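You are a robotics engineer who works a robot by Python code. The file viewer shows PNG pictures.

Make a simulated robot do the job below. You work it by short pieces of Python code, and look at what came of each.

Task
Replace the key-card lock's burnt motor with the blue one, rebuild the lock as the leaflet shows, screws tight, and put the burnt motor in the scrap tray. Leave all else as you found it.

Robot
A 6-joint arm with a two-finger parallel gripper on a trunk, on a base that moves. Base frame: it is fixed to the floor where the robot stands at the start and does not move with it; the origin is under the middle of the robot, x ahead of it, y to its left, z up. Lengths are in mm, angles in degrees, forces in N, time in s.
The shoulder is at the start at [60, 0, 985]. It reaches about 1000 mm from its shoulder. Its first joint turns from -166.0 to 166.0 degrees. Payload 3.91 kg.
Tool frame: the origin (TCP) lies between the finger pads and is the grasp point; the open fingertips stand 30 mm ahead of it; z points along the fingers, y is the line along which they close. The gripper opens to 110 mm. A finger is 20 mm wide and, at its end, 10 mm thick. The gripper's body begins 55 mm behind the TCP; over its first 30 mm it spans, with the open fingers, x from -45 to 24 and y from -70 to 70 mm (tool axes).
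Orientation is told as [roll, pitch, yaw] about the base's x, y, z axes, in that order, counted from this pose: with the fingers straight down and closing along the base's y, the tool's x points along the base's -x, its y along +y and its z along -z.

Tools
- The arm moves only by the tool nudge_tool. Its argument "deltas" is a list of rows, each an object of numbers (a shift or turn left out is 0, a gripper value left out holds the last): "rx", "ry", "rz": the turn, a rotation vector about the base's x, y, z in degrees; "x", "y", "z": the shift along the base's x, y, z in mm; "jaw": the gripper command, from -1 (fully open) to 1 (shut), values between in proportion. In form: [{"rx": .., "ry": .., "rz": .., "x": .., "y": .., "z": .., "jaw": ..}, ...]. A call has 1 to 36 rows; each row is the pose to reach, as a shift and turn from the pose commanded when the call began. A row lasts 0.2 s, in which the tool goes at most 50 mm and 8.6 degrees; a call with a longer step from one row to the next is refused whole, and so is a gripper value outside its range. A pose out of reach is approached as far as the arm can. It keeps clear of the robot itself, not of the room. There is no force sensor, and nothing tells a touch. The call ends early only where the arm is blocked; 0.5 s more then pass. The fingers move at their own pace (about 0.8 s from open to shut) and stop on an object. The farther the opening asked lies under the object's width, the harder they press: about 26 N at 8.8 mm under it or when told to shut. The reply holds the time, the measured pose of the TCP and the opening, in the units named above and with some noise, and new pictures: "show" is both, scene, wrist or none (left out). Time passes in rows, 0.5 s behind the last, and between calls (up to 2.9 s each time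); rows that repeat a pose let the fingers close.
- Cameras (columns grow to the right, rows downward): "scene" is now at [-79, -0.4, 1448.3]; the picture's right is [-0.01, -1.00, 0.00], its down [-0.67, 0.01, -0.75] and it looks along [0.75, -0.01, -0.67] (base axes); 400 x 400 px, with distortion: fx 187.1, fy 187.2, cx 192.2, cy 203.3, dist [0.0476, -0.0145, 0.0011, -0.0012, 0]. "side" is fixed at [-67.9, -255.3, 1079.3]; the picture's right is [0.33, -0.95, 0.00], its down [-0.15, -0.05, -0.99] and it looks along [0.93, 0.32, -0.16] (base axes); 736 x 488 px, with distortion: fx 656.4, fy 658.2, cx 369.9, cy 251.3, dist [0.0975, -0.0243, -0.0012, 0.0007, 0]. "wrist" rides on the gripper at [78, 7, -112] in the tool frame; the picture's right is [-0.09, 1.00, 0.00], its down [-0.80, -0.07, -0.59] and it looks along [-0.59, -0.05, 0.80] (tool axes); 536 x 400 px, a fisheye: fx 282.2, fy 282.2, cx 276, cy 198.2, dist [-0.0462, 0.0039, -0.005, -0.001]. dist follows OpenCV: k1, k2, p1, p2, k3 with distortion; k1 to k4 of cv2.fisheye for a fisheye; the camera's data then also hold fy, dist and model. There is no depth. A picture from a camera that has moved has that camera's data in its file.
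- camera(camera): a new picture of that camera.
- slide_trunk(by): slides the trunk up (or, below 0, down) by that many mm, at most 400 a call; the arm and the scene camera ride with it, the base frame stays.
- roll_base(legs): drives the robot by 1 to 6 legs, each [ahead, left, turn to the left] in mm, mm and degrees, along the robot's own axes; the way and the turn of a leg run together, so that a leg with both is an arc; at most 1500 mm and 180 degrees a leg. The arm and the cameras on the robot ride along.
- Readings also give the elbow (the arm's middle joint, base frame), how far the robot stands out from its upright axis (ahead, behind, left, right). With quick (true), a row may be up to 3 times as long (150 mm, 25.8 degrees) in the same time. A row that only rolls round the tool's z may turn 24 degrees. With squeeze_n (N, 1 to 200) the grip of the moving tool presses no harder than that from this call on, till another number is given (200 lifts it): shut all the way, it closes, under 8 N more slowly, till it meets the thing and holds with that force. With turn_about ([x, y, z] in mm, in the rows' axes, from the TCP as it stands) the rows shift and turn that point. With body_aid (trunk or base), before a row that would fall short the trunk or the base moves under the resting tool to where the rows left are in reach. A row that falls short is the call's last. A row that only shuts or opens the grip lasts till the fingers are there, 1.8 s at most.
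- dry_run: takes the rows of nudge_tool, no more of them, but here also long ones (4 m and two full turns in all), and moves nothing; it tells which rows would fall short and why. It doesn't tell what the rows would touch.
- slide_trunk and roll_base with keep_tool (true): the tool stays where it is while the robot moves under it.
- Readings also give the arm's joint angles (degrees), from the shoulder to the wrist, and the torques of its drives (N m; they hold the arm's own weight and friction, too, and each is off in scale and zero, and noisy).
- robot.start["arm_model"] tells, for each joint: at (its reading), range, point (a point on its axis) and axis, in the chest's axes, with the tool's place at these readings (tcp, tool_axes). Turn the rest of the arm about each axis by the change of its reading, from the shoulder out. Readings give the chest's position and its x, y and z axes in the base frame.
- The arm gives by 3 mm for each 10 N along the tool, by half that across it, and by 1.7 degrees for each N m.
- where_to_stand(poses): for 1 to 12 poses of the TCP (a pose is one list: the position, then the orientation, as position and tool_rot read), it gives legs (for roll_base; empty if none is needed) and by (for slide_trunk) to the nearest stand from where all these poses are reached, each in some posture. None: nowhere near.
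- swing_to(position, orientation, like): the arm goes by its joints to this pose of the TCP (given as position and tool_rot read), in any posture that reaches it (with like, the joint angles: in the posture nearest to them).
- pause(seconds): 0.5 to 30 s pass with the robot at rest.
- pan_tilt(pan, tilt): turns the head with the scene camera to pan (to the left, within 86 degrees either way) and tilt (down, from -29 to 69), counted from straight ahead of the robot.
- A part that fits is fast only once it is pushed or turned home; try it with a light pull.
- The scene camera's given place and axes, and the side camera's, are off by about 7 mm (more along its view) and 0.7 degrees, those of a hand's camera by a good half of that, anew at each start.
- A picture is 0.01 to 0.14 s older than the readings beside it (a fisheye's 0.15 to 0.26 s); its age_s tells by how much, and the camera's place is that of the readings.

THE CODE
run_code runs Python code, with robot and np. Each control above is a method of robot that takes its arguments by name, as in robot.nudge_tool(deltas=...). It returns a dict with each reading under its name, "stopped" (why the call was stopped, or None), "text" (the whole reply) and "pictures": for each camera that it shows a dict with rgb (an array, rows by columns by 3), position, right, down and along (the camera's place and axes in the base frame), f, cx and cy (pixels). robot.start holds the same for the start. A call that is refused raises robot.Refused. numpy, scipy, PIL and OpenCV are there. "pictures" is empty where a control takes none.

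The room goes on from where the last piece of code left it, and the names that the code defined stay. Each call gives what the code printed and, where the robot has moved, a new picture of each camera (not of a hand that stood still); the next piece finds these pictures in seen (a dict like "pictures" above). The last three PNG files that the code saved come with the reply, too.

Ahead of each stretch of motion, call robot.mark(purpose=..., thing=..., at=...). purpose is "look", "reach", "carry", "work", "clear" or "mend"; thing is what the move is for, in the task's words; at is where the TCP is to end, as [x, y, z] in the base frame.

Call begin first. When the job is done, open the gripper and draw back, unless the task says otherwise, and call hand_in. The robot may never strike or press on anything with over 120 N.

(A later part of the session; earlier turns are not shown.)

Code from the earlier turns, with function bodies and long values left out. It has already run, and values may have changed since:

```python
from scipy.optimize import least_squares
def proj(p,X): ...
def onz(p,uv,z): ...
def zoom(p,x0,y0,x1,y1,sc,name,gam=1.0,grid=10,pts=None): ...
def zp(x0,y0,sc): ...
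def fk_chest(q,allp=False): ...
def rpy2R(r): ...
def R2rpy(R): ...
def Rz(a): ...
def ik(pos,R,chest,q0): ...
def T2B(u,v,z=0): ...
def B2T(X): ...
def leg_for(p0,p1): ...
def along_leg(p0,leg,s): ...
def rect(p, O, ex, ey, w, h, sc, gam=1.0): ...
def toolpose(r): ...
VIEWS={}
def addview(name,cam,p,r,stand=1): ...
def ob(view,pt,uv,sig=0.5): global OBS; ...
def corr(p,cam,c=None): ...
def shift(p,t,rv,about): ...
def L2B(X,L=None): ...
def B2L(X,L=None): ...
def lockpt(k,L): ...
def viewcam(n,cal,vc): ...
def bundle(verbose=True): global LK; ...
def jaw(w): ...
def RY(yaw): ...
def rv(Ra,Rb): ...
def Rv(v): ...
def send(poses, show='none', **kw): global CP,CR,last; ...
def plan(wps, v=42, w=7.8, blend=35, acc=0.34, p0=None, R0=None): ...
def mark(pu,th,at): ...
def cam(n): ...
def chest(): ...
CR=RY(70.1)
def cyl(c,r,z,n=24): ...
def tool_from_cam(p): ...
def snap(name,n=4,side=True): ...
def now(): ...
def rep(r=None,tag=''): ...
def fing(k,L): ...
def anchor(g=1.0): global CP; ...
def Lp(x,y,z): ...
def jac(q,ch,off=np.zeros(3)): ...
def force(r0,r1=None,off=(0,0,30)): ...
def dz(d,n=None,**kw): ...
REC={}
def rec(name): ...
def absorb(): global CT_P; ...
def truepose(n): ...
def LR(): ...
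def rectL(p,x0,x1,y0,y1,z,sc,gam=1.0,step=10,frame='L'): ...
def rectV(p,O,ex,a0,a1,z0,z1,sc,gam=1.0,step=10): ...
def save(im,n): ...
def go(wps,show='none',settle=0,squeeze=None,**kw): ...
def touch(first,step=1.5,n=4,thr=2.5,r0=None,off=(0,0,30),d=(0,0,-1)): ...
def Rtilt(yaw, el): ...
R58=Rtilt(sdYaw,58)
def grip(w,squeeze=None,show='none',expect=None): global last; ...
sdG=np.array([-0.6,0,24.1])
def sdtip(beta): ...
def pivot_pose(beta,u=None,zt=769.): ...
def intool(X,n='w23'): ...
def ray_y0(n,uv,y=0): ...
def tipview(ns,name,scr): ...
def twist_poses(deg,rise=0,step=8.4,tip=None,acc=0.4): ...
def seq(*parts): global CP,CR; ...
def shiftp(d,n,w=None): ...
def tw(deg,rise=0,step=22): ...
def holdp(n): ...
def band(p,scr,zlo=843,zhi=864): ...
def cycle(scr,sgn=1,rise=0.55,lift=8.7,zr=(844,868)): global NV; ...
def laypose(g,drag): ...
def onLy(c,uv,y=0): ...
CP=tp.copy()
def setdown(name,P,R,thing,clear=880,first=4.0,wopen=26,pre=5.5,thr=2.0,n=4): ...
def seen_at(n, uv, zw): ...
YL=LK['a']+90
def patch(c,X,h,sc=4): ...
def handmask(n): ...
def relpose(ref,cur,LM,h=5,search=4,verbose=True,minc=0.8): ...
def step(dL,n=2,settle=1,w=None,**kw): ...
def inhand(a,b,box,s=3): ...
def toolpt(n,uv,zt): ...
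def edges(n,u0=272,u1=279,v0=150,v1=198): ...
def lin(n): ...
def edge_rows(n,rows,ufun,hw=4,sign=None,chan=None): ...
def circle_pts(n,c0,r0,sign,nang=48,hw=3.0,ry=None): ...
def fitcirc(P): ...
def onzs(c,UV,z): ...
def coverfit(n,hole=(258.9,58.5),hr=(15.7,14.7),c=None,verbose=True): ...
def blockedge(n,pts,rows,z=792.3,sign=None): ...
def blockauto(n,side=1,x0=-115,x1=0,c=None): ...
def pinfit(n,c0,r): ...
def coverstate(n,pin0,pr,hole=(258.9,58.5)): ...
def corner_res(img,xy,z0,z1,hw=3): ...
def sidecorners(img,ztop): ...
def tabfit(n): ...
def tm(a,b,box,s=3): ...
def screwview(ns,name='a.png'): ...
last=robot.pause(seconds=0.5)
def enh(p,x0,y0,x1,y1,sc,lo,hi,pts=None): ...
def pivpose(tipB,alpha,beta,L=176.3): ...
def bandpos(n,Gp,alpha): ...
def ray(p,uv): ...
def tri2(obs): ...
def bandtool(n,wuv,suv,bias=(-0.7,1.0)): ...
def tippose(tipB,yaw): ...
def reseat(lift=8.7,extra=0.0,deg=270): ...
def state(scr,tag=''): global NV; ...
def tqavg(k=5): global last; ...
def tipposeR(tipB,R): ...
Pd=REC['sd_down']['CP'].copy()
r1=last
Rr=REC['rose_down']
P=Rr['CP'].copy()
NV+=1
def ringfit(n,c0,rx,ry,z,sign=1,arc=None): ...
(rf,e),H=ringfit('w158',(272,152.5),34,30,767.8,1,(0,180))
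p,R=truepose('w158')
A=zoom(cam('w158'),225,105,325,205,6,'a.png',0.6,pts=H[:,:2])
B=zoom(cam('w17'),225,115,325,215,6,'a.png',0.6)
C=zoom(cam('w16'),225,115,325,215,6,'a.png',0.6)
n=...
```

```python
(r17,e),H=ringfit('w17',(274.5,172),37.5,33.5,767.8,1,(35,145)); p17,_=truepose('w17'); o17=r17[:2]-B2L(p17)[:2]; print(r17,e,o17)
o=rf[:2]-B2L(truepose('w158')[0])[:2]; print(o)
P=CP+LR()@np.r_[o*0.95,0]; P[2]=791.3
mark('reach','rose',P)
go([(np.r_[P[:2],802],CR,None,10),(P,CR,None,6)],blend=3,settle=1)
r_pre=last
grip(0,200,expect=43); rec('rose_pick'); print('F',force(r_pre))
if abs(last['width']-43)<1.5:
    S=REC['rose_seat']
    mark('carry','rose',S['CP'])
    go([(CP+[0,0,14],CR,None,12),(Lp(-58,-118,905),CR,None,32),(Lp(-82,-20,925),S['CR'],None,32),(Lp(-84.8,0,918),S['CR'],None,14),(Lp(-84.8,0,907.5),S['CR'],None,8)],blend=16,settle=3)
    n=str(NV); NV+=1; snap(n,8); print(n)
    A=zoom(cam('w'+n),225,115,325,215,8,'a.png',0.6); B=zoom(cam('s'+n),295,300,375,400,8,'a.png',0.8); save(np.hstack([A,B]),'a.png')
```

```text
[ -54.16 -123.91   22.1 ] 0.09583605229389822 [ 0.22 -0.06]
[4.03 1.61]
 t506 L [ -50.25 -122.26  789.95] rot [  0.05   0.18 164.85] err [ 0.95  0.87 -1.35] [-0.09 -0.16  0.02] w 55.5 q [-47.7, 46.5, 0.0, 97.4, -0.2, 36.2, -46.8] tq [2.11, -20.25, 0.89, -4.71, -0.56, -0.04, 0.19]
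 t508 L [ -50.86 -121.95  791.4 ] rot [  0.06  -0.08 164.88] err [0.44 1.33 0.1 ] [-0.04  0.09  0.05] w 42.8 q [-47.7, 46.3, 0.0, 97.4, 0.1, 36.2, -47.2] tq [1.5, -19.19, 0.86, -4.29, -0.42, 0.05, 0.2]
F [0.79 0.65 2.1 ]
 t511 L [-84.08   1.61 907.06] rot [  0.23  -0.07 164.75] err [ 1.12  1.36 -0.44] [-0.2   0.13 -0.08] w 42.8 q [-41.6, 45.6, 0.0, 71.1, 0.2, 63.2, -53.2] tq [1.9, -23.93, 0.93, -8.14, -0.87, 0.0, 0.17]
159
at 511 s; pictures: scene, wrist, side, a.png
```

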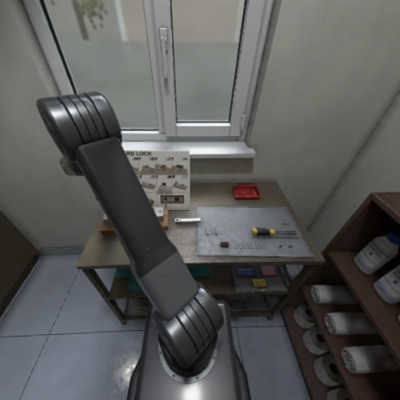

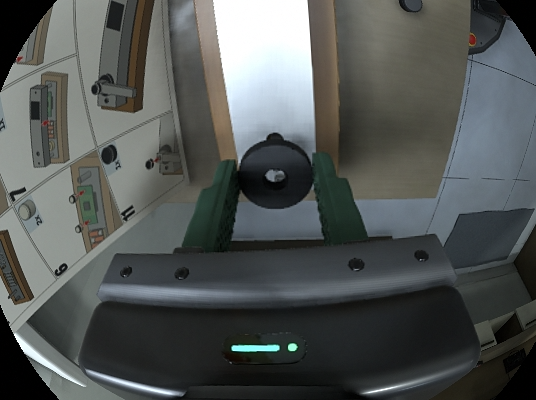

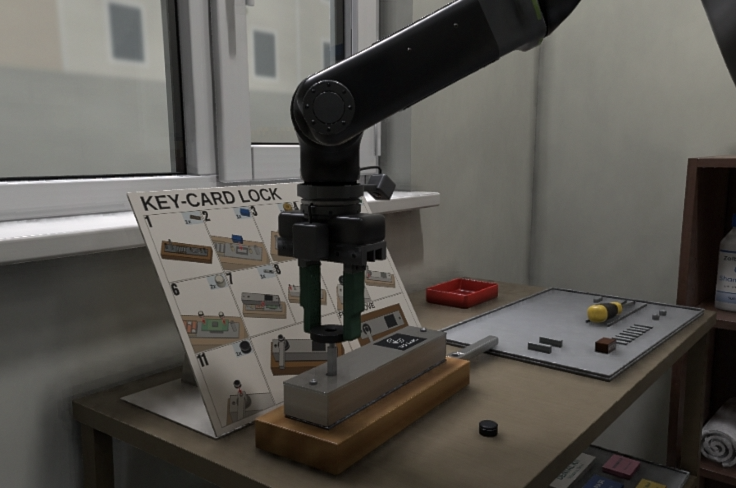

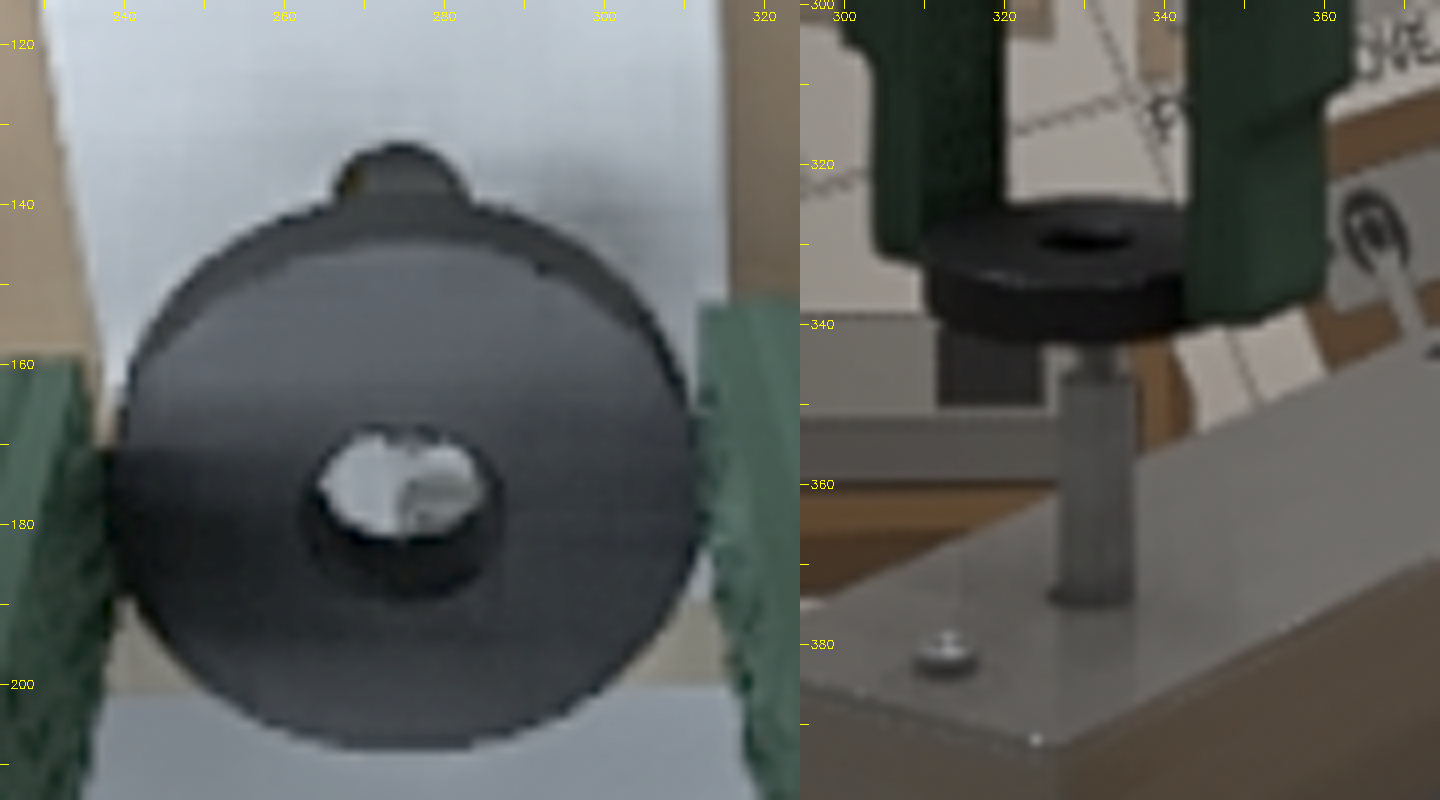

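```python
p,R=truepose('w159'); zt=p[2]-23.7
(rr,e),H=ringfit('w159',(275,175),37.5,33.3,zt,1,(35,145)); print('rose',rr,e,rr[:2]-B2L(p)[:2])
Hh=circle_pts('w159',(274.6,140),8.7,1,ry=8,nang=60); a=np.arange(60)*6; Hh=Hh[(a>195)&(a<345)]
Q=onzs(cam('w159'),Hh,832.3); s_=least_squares(lambda x:np.hypot(Q[:,0]-x[0],Q[:,1]-x[1])-6.55,[-85,0]); print('cover hole',s_.x)
def edgeY(n,y,z,x0,x1,sign,chan=None):
    c=cam(n); uv=proj(c,[Lp(x,y,z) for x in np.linspace(x0,x1,12)]); o=np.argsort(uv[:,1]); uv=uv[o]
    E=edge_rows(n,range(max(3,int(uv[0,1])),int(uv[-1,1]),2),lambda v:np.interp(v,uv[:,1],uv[:,0]),5,sign,chan=chan); A=onzs(c,E,z); return np.polyval(np.polyfit(A[:,0],A[:,1],1),-85)
print('cover edges',edgeY('w159',30.5,832.3,-75,0,1),edgeY('w159',-28.5,832.3,-75,0,-1))
ch=lambda im:im[...,0]-im[...,2]
print('block edges',edgeY('w159',56,792.3,-75,0,1,ch),edgeY('w159',-54,792.3,-75,0,-1,ch))
c=cam('s159'); print(proj(c,[Lp(-85,0,z) for z in (850,872,883.5)]), proj(c,Lp(-84,0,872))-proj(c,Lp(-85,0,872)),proj(c,Lp(-85,1,872))-proj(c,Lp(-85,0,872)))
```

```text
rose [-86.69   1.42  21.66] 0.14074683961955914 [-2.61 -0.19]
cover hole [-85.52   1.91]
cover edges 31.317675574605293 -27.737695093110293
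block edges 55.80866420345068 -54.092527901209706
[[331.35 358.96]
 [331.2  339.35]
 [331.12 329.04]] [ 0.56 -0.23] [-0.74 -0.15]
at 511 s; pictures: none, as the robot has not moved
```

```python
r0=last; P1=CP+LR()@[1.1,-0.45,0]
mark('carry','rose',np.r_[P1[:2],864])
send([(np.r_[P1[:2],z],CR,None) for z in (906,902,897,892,890)]); rep(); F=force(r0); print('F',F)
if F[2]<3.5:
    send([(np.r_[P1[:2],z],CR,None) for z in (884,876,869.5,866,866)]); rep(); F=force(r0); print('F',F)
    if F[2]<3.5: touch(2.5,1.3,3,thr=3.5,r0=r0)
n=str(NV); NV+=1; snap(n,6); print(n)
A=zoom(cam('w'+n),225,115,325,215,8,'a.png',0.6); B=zoom(cam('s'+n),295,300,375,400,8,'a.png',0.8); save(np.hstack([A,B]),'a.png')
```

```text
t512 L [-82.36   1.05 890.9 ] rot [  0.26   0.05 164.74] err [1.69 1.09 0.9 ] [-0.26  0.02 -0.09] w 42.8 q [-41.5, 47.1, 0.0, 71.9, 0.1, 61.1, -53.2] tq [1.47, -22.92, 0.92, -8.81, -0.87, -0.56, 0.14]
F [ 1.1  -2.33  2.14]
 t513 L [-83.17   0.49 867.32] rot [  0.19   0.11 164.91] err [0.76 0.77 1.32] [-0.22 -0.06  0.07] w 42.8 q [-41.7, 49.0, 0.0, 72.8, -0.1, 58.2, -53.0] tq [0.17, -22.72, 1.09, -7.94, -0.29, -0.64, 0.24]
F [ 3.29 -1.13  3.02]
  z 867.2 cmd 863.5 F [ 3.44 -1.32  8.81]
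160
at 514 s; pictures: scene, wrist, side, a.png
```

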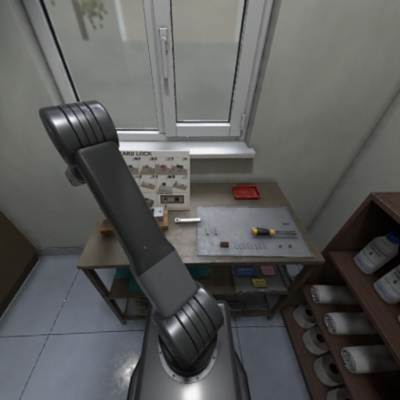

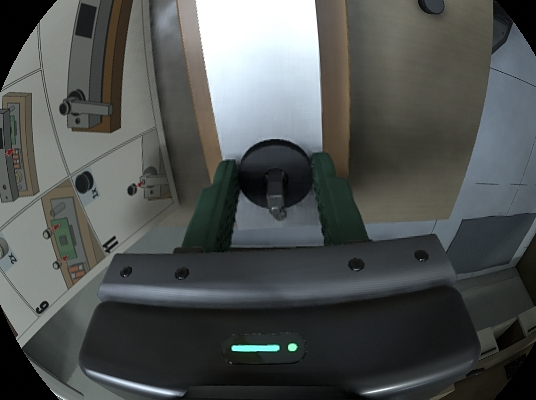

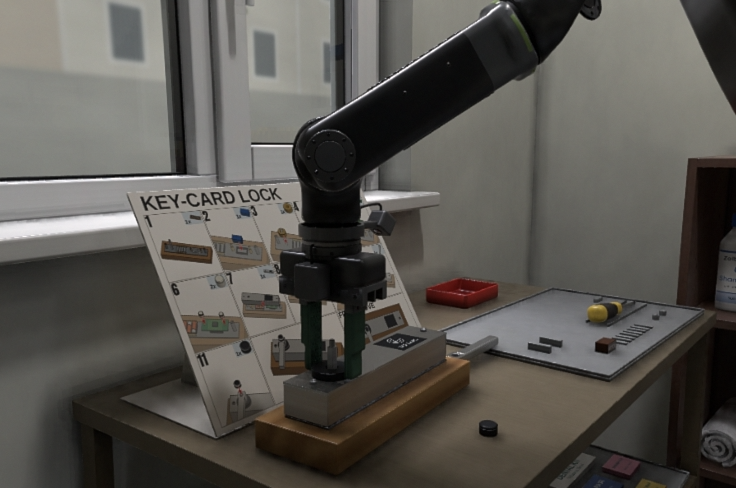

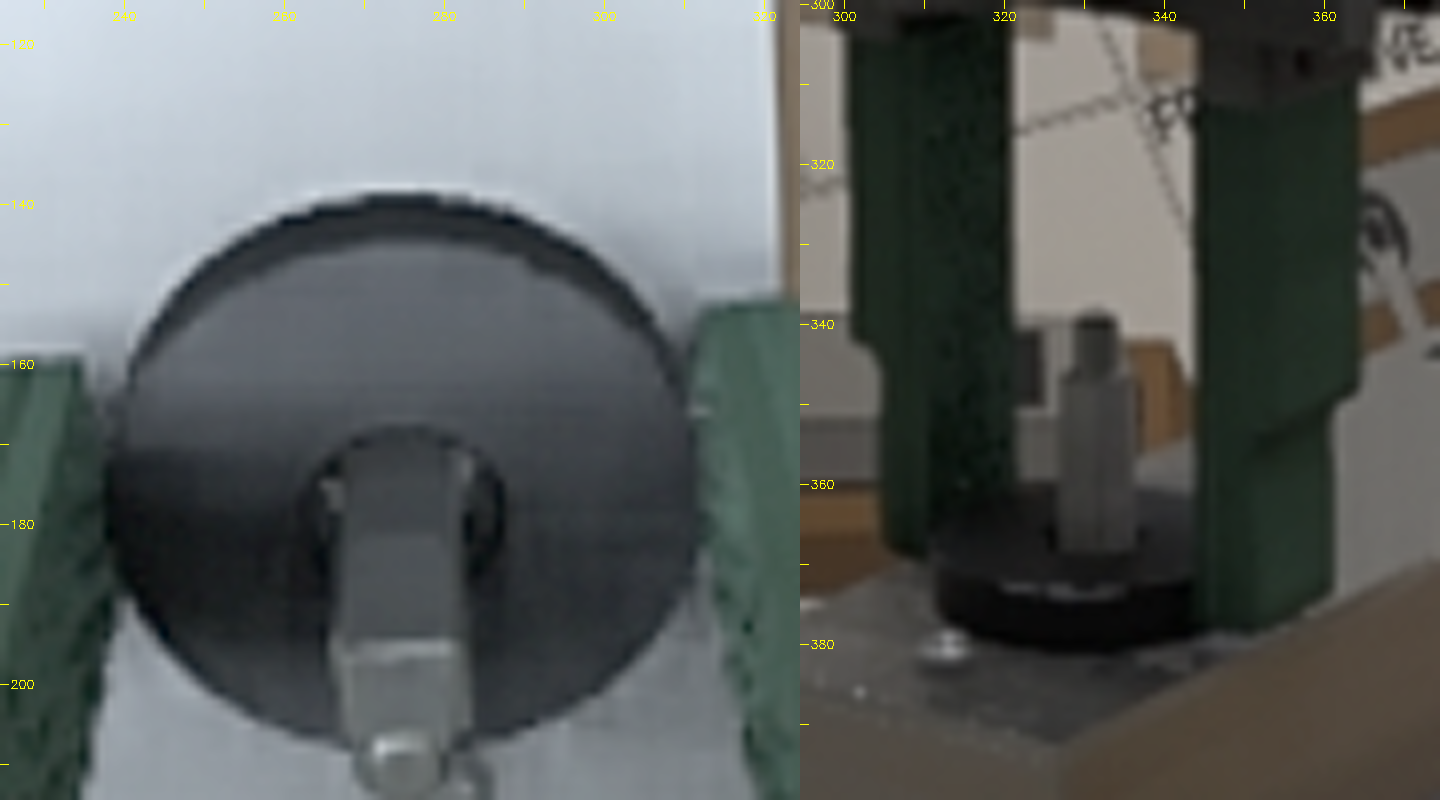

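```python
A=zoom(cam('s160'),295,340,375,400,8,'b.png',0.8); B=zoom(cam('s16'),295,340,375,400,8,'b.png',0.8); save(np.hstack([A,B]),'b.png')
mark('clear','rose',CP+[0,0,50])
send([(CP+[0,0,2.5],CR,56)]); grip(56)
Hd=REC['handle_down']; P=Hd['CP'].copy(); P[2]=826
mark('reach','handle',np.r_[P[:2],795])
go([(CP+[0,0,50],CR,None,20),(Lp(40,-5,912),CR,38,45),(np.r_[P[:2],880],Hd['CR'],38,40),(P,Hd['CR'],38,15)],blend=22,settle=3)
n=str(NV); NV+=1; snap(n,8); print(n)
for k in range(9,16): print(k,B2L(truepose('w%d'%k)[0]),np.round(R2rpy(truepose('w%d'%k)[1]),1),VIEWS['w%d'%k]['w'])
ims=[zoom(cam(k),215,0,335,240,4,'a.png',1.0) for k in ('w'+n,'w12','w13','w14')]; save(np.hstack(ims),'a.png')
```

```text
t515 L [-84.15   0.58 866.57] rot [  0.17   0.22 164.79] err [-0.16  1.11  0.57] [-0.22 -0.17 -0.05] w 56.0 q [-41.8, 49.0, 0.0, 72.7, -0.1, 58.3, -52.9] tq [2.29, -23.94, 0.97, -7.33, -0.8, -0.06, 0.15]
 t518 L [199.96  -8.23 825.46] rot [  0.17   0.31 160.87] err [ 1.08  2.09 -0.54] [-0.27 -0.24  0.07] w 38.0 q [-13.6, 44.7, 0.0, 91.3, -0.3, 44.1, -77.0] tq [1.8, -20.69, 1.02, -5.76, -0.64, -0.07, 0.17]
161
9 [  25.67 -133.87  790.96] [ 0.2  0.2 74.7] 19.8
10 [-82.77  -0.54 926.02] [ 0.1  0.3 74.7] 35.6
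11 [-85.3    0.85 882.74] [ 0.1  0.2 74.7] 35.6
12 [-84.84   0.26 878.5 ] [-0.   0.2 74.7] 21.2
13 [200.25 -11.13 801.3 ] [ -0.2   0.3 160.7] 21.2
14 [200.77 -10.27 794.79] [ -0.1   0.4 160.6] 21.2
15 [-86.44  -0.65 884.07] [  0.2   0.1 164.9] 56.2
at 518 s; pictures: scene, wrist, side, b.png, a.png
```

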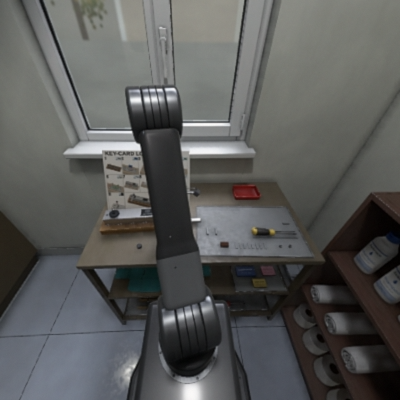

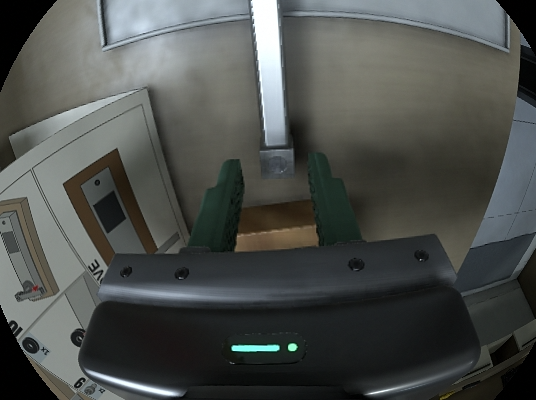

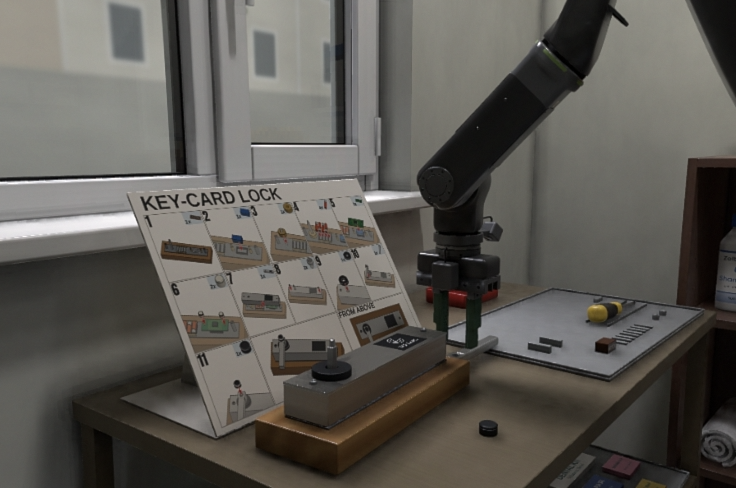

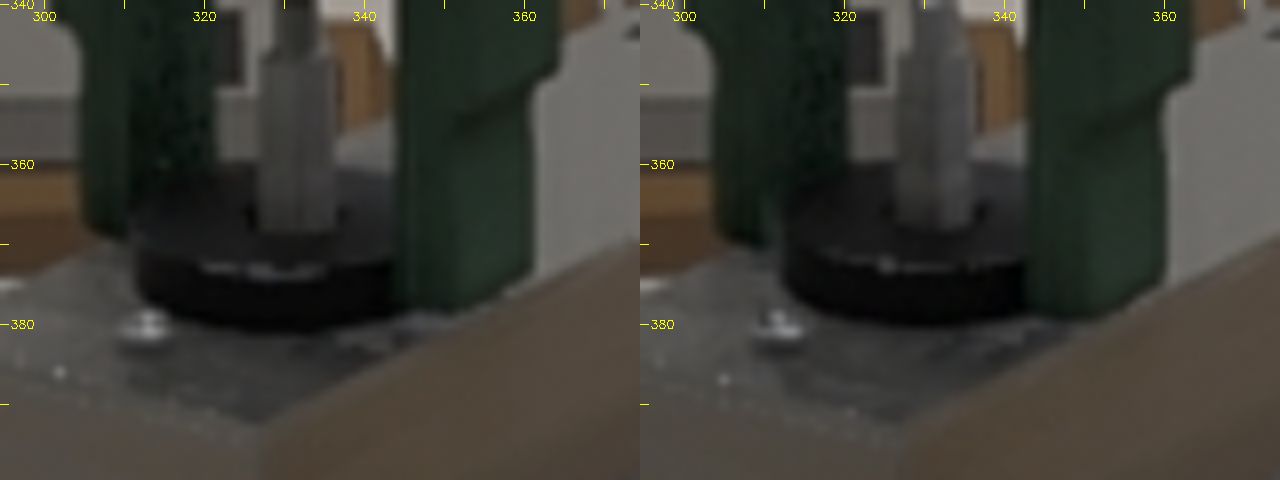

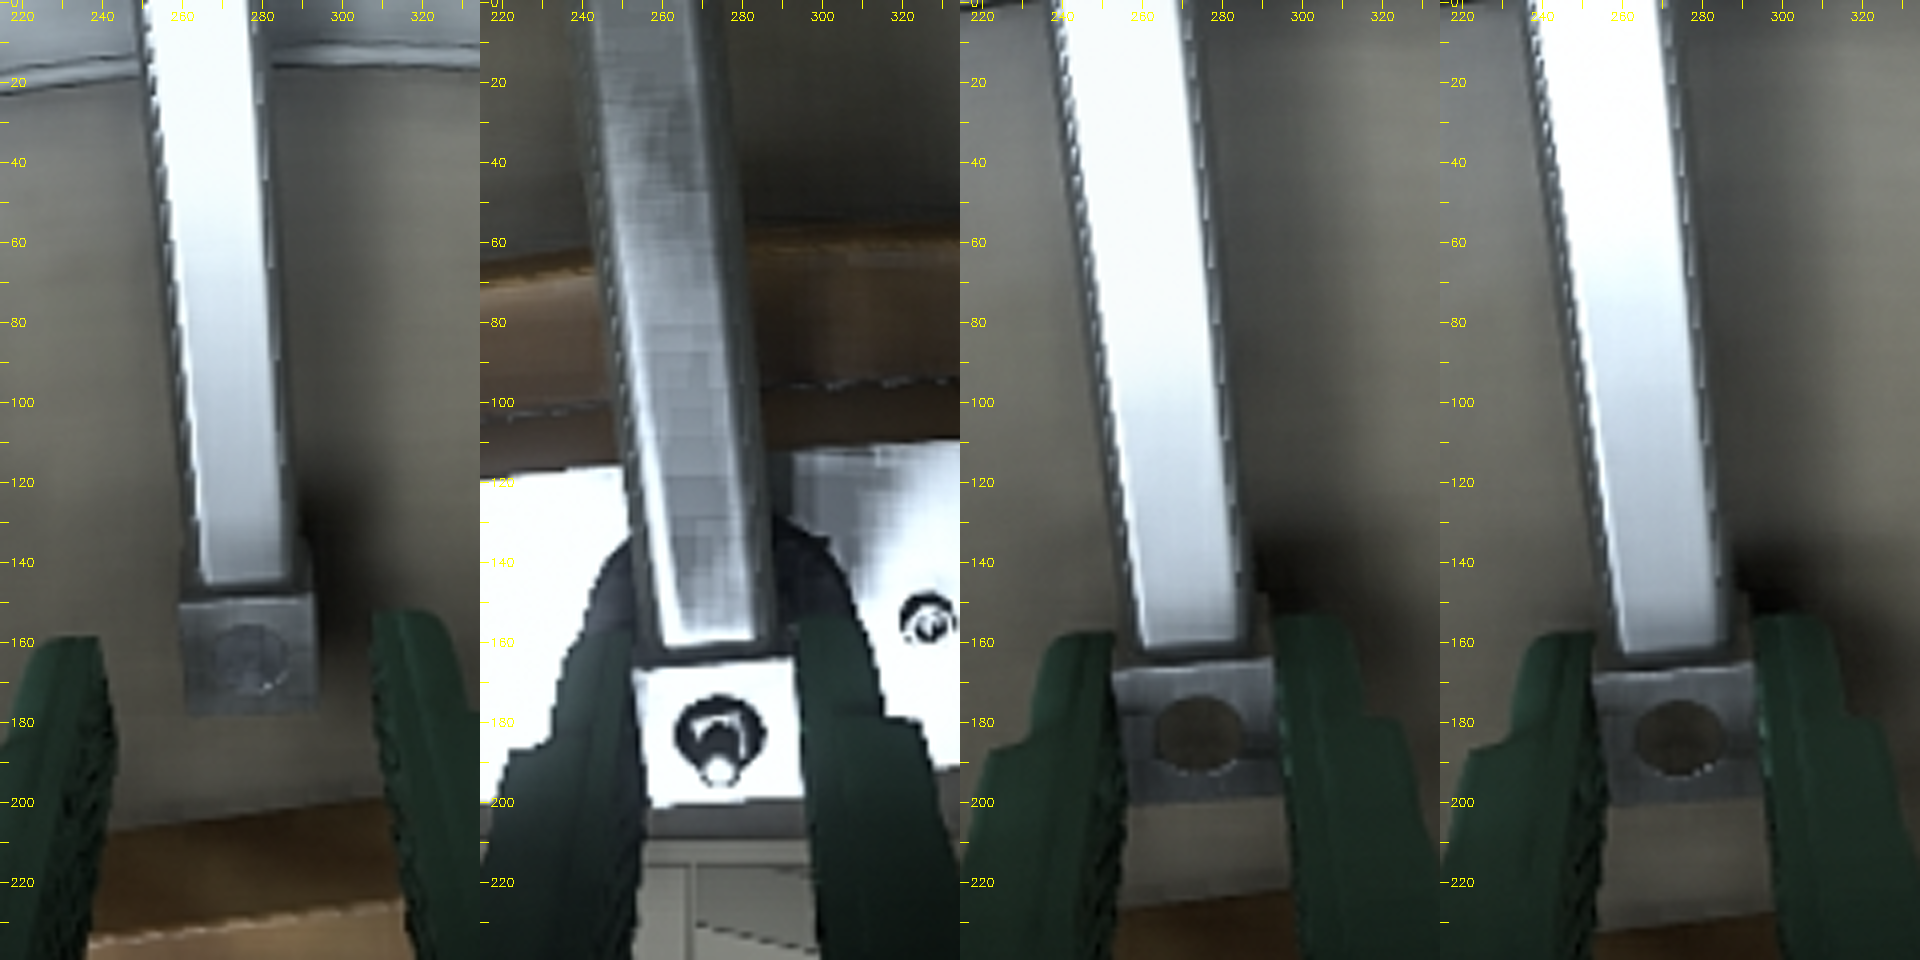

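```python
def quad(n,uv,zs):
    p,R=truepose(n)
    for z in zs:
        Q=onzs(cam(n),uv,z); e=np.roll(Q,-1,0)-Q; ang=np.degrees(np.arctan2(e[:,1],e[:,0]))%90
        print(n,z,'c',Q.mean(0)[:2],'off',(Q.mean(0)-B2L(p))[:2],'sides',np.linalg.norm(e,axis=1),'ang',ang)
quad('w161',[(259.3,149.5),(292.7,147.7),(294,176.3),(260.8,178)],(780,782,784))
quad('w14',[(252.3,168.5),(293.5,165.2),(295,198.5),(256.5,200.8)],(780,782,784))
quad('w12',[(253,167),(293,164),(295.3,198.6),(256.5,201.3)],(862,864,866))
def leverfit(n,z,rows,Lp_,Rp_):
    A=edge_rows(n,rows,lambda v:np.interp(v,*Lp_),3,1); B=edge_rows(n,rows,lambda v:np.interp(v,*Rp_),3,-1)
    p,R=truepose(n); a=(np.array([onz(cam(n),u[:2],z) for u in A])-p)@R; b=(np.array([onz(cam(n),u[:2],z) for u in B])-p)@R
    pa=np.polyfit(a[:,0],a[:,1],1); pb=np.polyfit(b[:,0],b[:,1],1)
    print(n,'lever heading in tool %.2f'%np.degrees((pa[0]+pb[0])/2),'width @20 %.2f @90 %.2f'%(np.polyval(pb-pa,20),np.polyval(pb-pa,90)),'mid @0 %.2f'%np.polyval((pa+pb)/2,0))
leverfit('w161',780,range(3,135,2),([0,70,140],[252,259,265]),([0,70,140],[277.5,281.5,284.5]))
leverfit('w14',780,range(3,140,2),([0,80,160],[238.5,250,260.5]),([0,80,160],[269,277,283]))
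A=zoom(cam('s158'),435,325,515,375,12,'b.png',0.8,grid=5); B=zoom(cam('s161'),435,325,515,375,12,'b.png',0.8,grid=5); save(np.hstack([A,B]),'b.png')
A=zoom(cam('s10'),300,320,460,400,6,'a.png',0.8); B=zoom(cam('s12'),300,320,460,400,6,'a.png',0.8); save(np.hstack([A,B]),'a.png')
```

```text
w161 780 c [195.92  -8.94] off [-4.04 -0.71] sides [20.92 21.06 22.05 21.08] ang [84.42 85.04 84.43 81.98]
w161 782 c [197.    -9.11] off [-2.95 -0.88] sides [20.66 20.79 21.77 20.81] ang [84.42 85.04 84.43 81.98]
w161 784 c [198.09  -9.28] off [-1.87 -1.05] sides [20.39 20.53 21.49 20.55] ang [84.42 85.04 84.43 81.98]
w14 780 c [200.96 -10.19] off [0.2  0.08] sides [21.69 21.48 21.83 21.13] ang [86.08 84.96 85.14 84.57]
w14 782 c [202.24 -10.42] off [ 1.47 -0.15] sides [21.36 21.15 21.49 20.8 ] ang [86.08 84.96 85.14 84.57]
w14 784 c [203.51 -10.65] off [ 2.74 -0.38] sides [21.02 20.81 21.15 20.47] ang [86.08 84.96 85.14 84.57]
w12 862 c [-84.74   0.92] off [0.1  0.66] sides [21.26 22.64 22.34 22.7 ] ang [89.76  0.03 89.85 87.31]
w12 864 c [-84.88  -0.37] off [-0.03 -0.63] sides [20.93 22.29 22.   22.35] ang [89.76  0.03 89.85 87.31]
w12 866 c [-85.01  -1.65] off [-0.17 -1.91] sides [20.61 21.94 21.65 22.  ] ang [89.76  0.03 89.85 87.31]
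w161 lever heading in tool 1.21 width @20 12.33 @90 12.91 mid @0 1.15
w14 lever heading in tool -0.18 width @20 12.33 @90 12.79 mid @0 0.16
at 518 s; pictures: b.png, a.png
```

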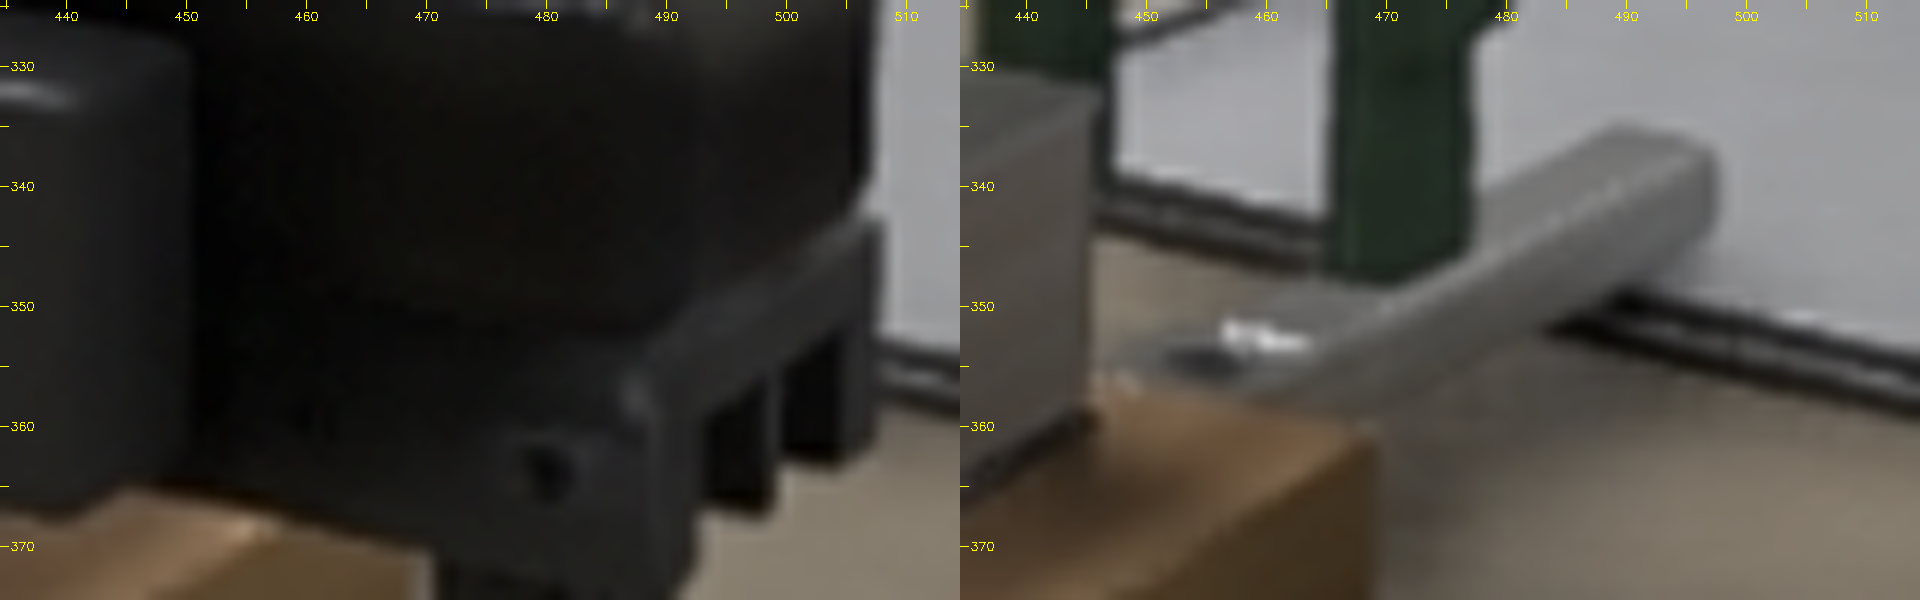

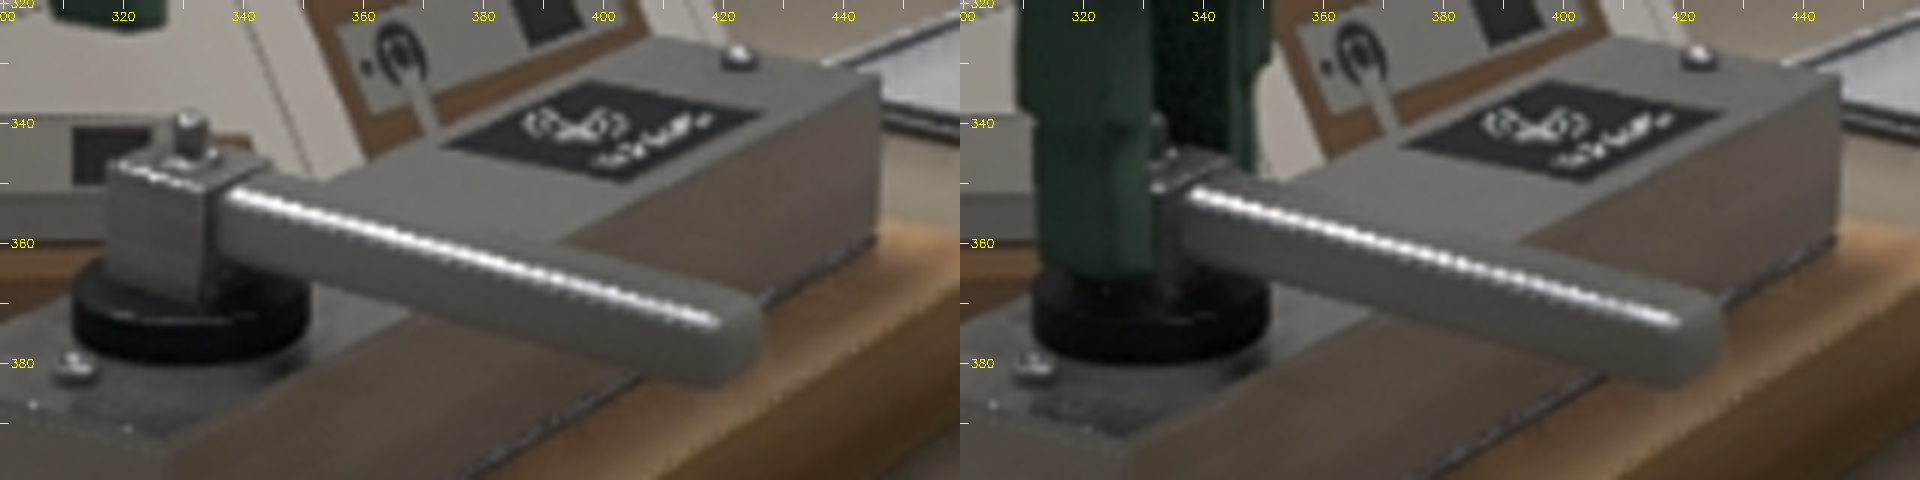

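```python
P=CP+LR()@[-3.3,-0.8,0]; P[2]=795.5; R1=Rz(-1.3)@CR
mark('reach','handle',P)
go([(np.r_[P[:2],810],R1,None,12),(P,R1,None,7)],blend=4,settle=1)
r_pre=last
grip(0,200,expect=21.2); rec('handle_pick'); print('F',force(r_pre))
if abs(last['width']-21.2)<1.5:
    S=REC['handle_seat']
    mark('carry','handle',S['CP'])
    Rs=RY(YL)
    go([(CP+[0,0,16],CR,None,10),(Lp(190,-14,900),Rz(-8)@CR,None,30),(Lp(40,-8,930),RY(105),None,34),(Lp(-85,0,930),Rs,None,30),(Lp(-85,0,913),Rs,None,9)],blend=14,settle=3)
    n=str(NV); NV+=1; snap(n,8); print(n)
    ims=[zoom(cam(k),215,0,335,240,4,'a.png',1.0) for k in ('w'+n,'w12','w14')]; save(np.hstack(ims),'a.png')
    zoom(cam('s'+n),295,280,455,400,8,'b.png',0.8)
```

```text
t520 L [195.91  -9.65 795.49] rot [  0.37   0.34 159.67] err [ 0.19  1.69 -0.01] [-0.47 -0.19  0.17] w 38.0 q [-14.1, 48.1, 0.0, 91.8, -0.4, 40.4, -75.2] tq [2.0, -21.57, 1.02, -4.68, -0.57, -0.14, 0.11]
 t521 L [196.56  -9.45 796.85] rot [ -0.14  -0.17 159.72] err [0.87 1.72 1.35] [0.19 0.11 0.22] w 21.2 q [-13.9, 47.9, 0.0, 92.0, 0.2, 39.8, -75.8] tq [1.86, -20.92, 1.1, -5.55, -0.7, -0.05, 0.28]
F [-0.28 -0.62  0.94]
 t525 L [-86.38   0.12 912.57] rot [-0.14  0.18 74.72] err [-1.3   0.48 -0.43] [-0.21 -0.08  0.03] w 21.1 q [-41.8, 45.5, 0.0, 70.5, -0.1, 64.2, 37.3] tq [2.03, -23.26, 1.04, -7.97, -0.83, -0.1, 0.13]
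162
at 525 s; pictures: scene, wrist, side, a.png, b.png
```

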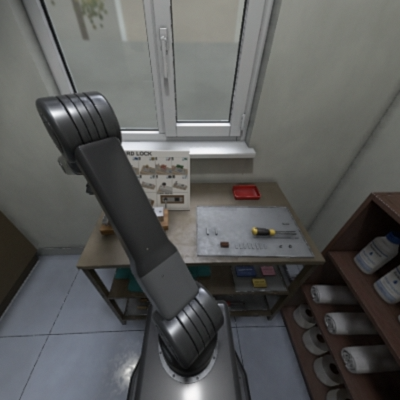

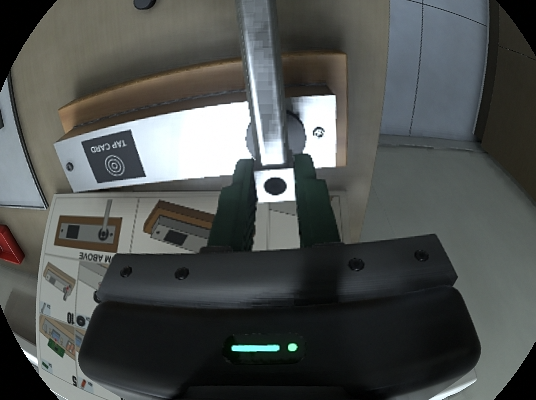

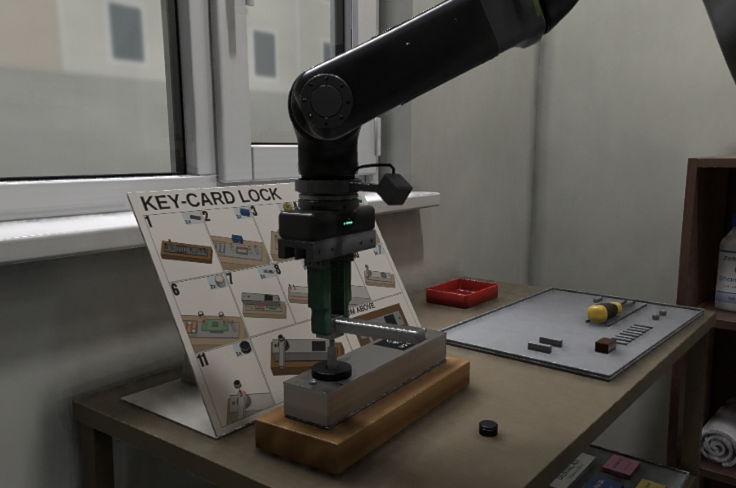

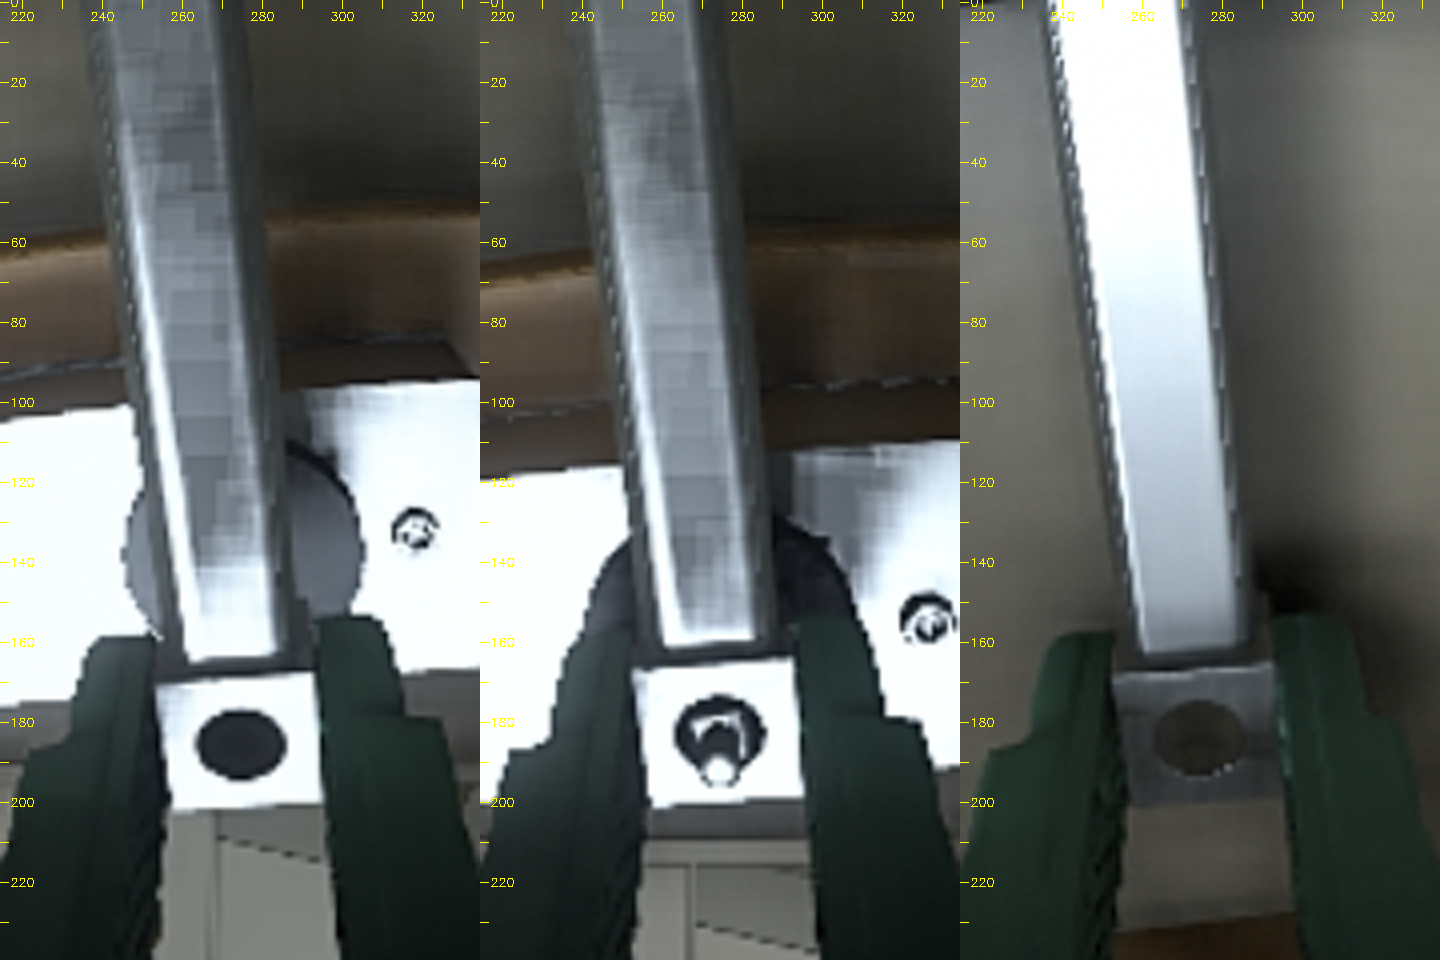

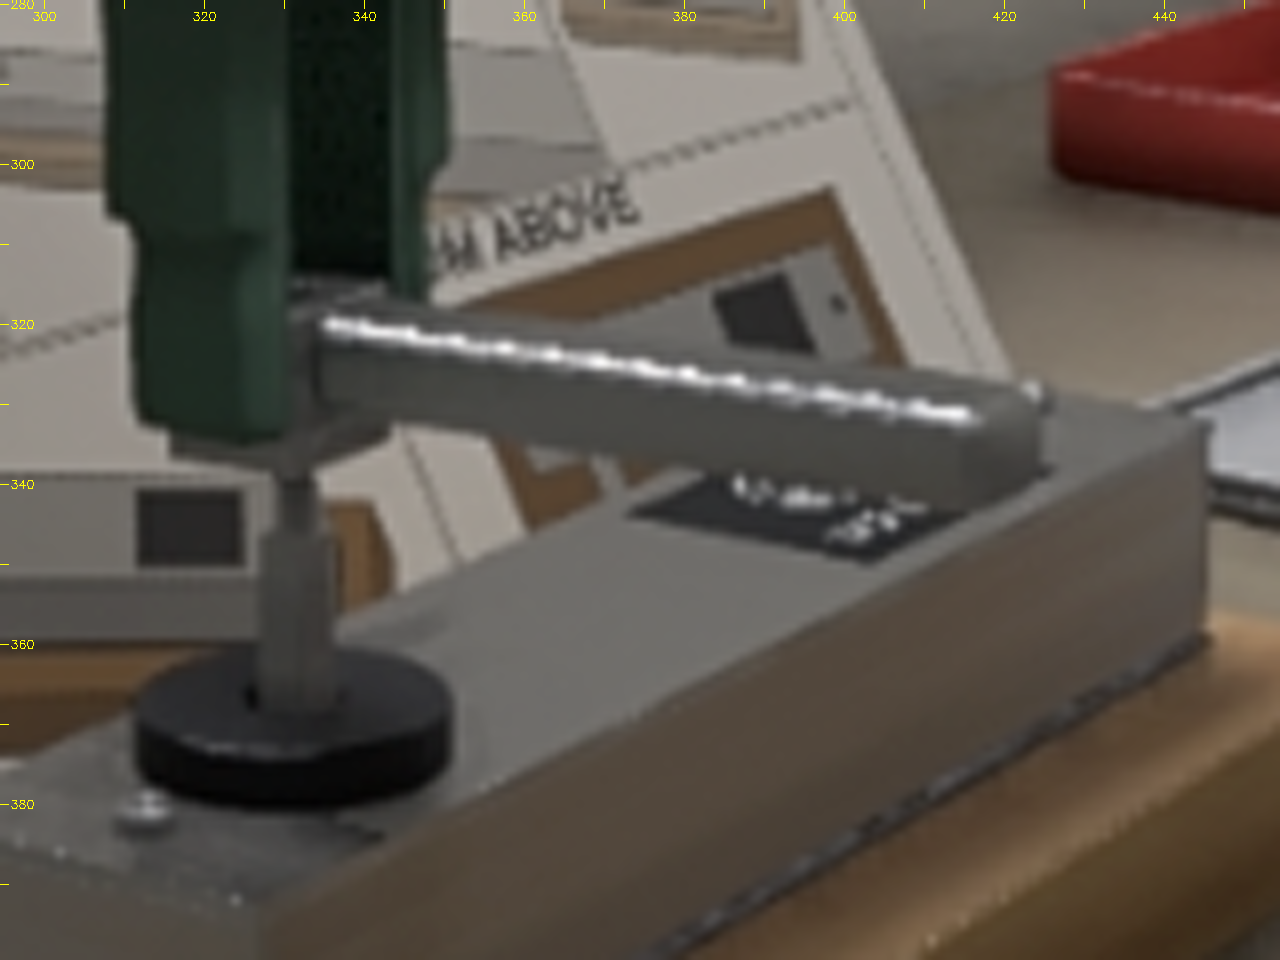

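```python
def onLx(c,uv,x):
    o=B2L(np.array(c['position'])); d=ray(c,uv)@LR(); return o+d*(x-o[0])/d[0]
def leverslope(n,u0,u1,va,vb,x=-92.5):
    g=cam(n)['rgb'].astype(float).mean(2); Pp=[]
    for u in range(u0,u1):
        v0=int(round(np.interp(u,[u0,u1],[va,vb]))); pr=g[v0-3:v0+4,u]; w=np.clip(pr-np.sort(pr)[3],0,None)**2; Pp.append(onLx(cam(n),(u,v0-3+(w*np.arange(7)).sum()/w.sum()),x))
    Pp=np.array(Pp); k=np.polyfit(-Pp[:,1],Pp[:,2],1); print(n,'rise %.2f deg'%np.degrees(k[0]),'z at hub centre %.2f'%k[1],'range',Pp[[0,-1],1]); return k
leverslope('s162',337,413,320,331); leverslope('s10',340,416,352.3,372.6); leverslope('s12',340,416,352.3,372.6)
for k in ('s1','s2','s3','s4'):
    if k in VIEWS:
        try: leverslope(k,345,416,353.5,372.6)
        except Exception as e: print(k,e)
LMH=[(-118,0,835,5),(-131,-29.6,832.3,5),(-149,-55,792.3,6),(-149,-55,760,6),(0,-29.6,832.3,5),(40,-20,832.3,8),(90,-20,832.3,8),(90,20,832.3,8),(118,0,835,5),(-131,29.6,832.3,5)]
d,dr=relpose('w12','w162',LMH,minc=0.7)
for n in ('w12','w162'):
    c0=(274.3,183.3) if n=='w12' else (274.6,185.6); H=circle_pts(n,c0,11.2,1,ry=9.3,hw=2.5); p,R=truepose(n)
    for dzz in (14.5,15.5,16.5):
        rr,e=fitcirc(onzs(cam(n),H[H[:,2]>0.15],p[2]-dzz)); print(n,dzz,rr,rr[:2]-B2L(p+R[:,2]*dzz)[:2],'%.2f'%e)
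hb=[(315.7,336),(330.3,338.6),(343,334)]
c=cam('s162'); print([proj(c,Lp(-85+a*11,b*11,876)) for a,b in((-1,1),(-1,-1),(1,-1))], proj(c,Lp(-85,0,872)))
A=zoom(cam('s162'),310,310,350,355,20,'a.png',0.7,grid=5);B=zoom(cam('s10'),310,335,350,380,20,'a.png',0.7,grid=5); save(np.hstack([A,B]),'a.png')
```

```text
s162 rise 1.95 deg z at hub centre 896.58 range [ -13.62 -105.24]
s10 rise -2.26 deg z at hub centre 863.48 range [ -17.31 -109.08]
s12 rise -2.28 deg z at hub centre 863.58 range [ -17.31 -109.08]
s1 rise -2.28 deg z at hub centre 863.42 range [ -23.87 -109.08]
s2 rise -2.31 deg z at hub centre 863.56 range [ -23.87 -109.08]
s3 rise -2.31 deg z at hub centre 863.59 range [ -23.87 -109.08]
s4 rise -2.33 deg z at hub centre 863.61 range [ -23.87 -109.08]
rel w12 w162 n 8 rms 0.59 fingertip offset [-0.82  0.19 34.13] rot [ 0.23 -0.16 -0.16] corr [ 0.67  0.04  0.06  0.17 -0.1  -0.19]
w12 14.5 [-84.92  -0.43   6.14] [-0.09 -0.64] 0.18
w12 15.5 [-84.85   0.21   6.19] [-0.02  0.01] 0.18
w12 16.5 [-84.79   0.85   6.24] [0.05 0.66] 0.18
w162 14.5 [-86.45   1.2    5.97] [-0.1   1.13] 0.15
w162 15.5 [-86.38   1.86   6.02] [-0.03  1.8 ] 0.15
w162 16.5 [-86.31   2.52   6.06] [0.03 2.46] 0.16
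[array([316.86, 336.58]), array([333.18, 339.92]), array([345.36, 334.96])] [331.2  339.35]
at 525 s; pictures: a.png
```

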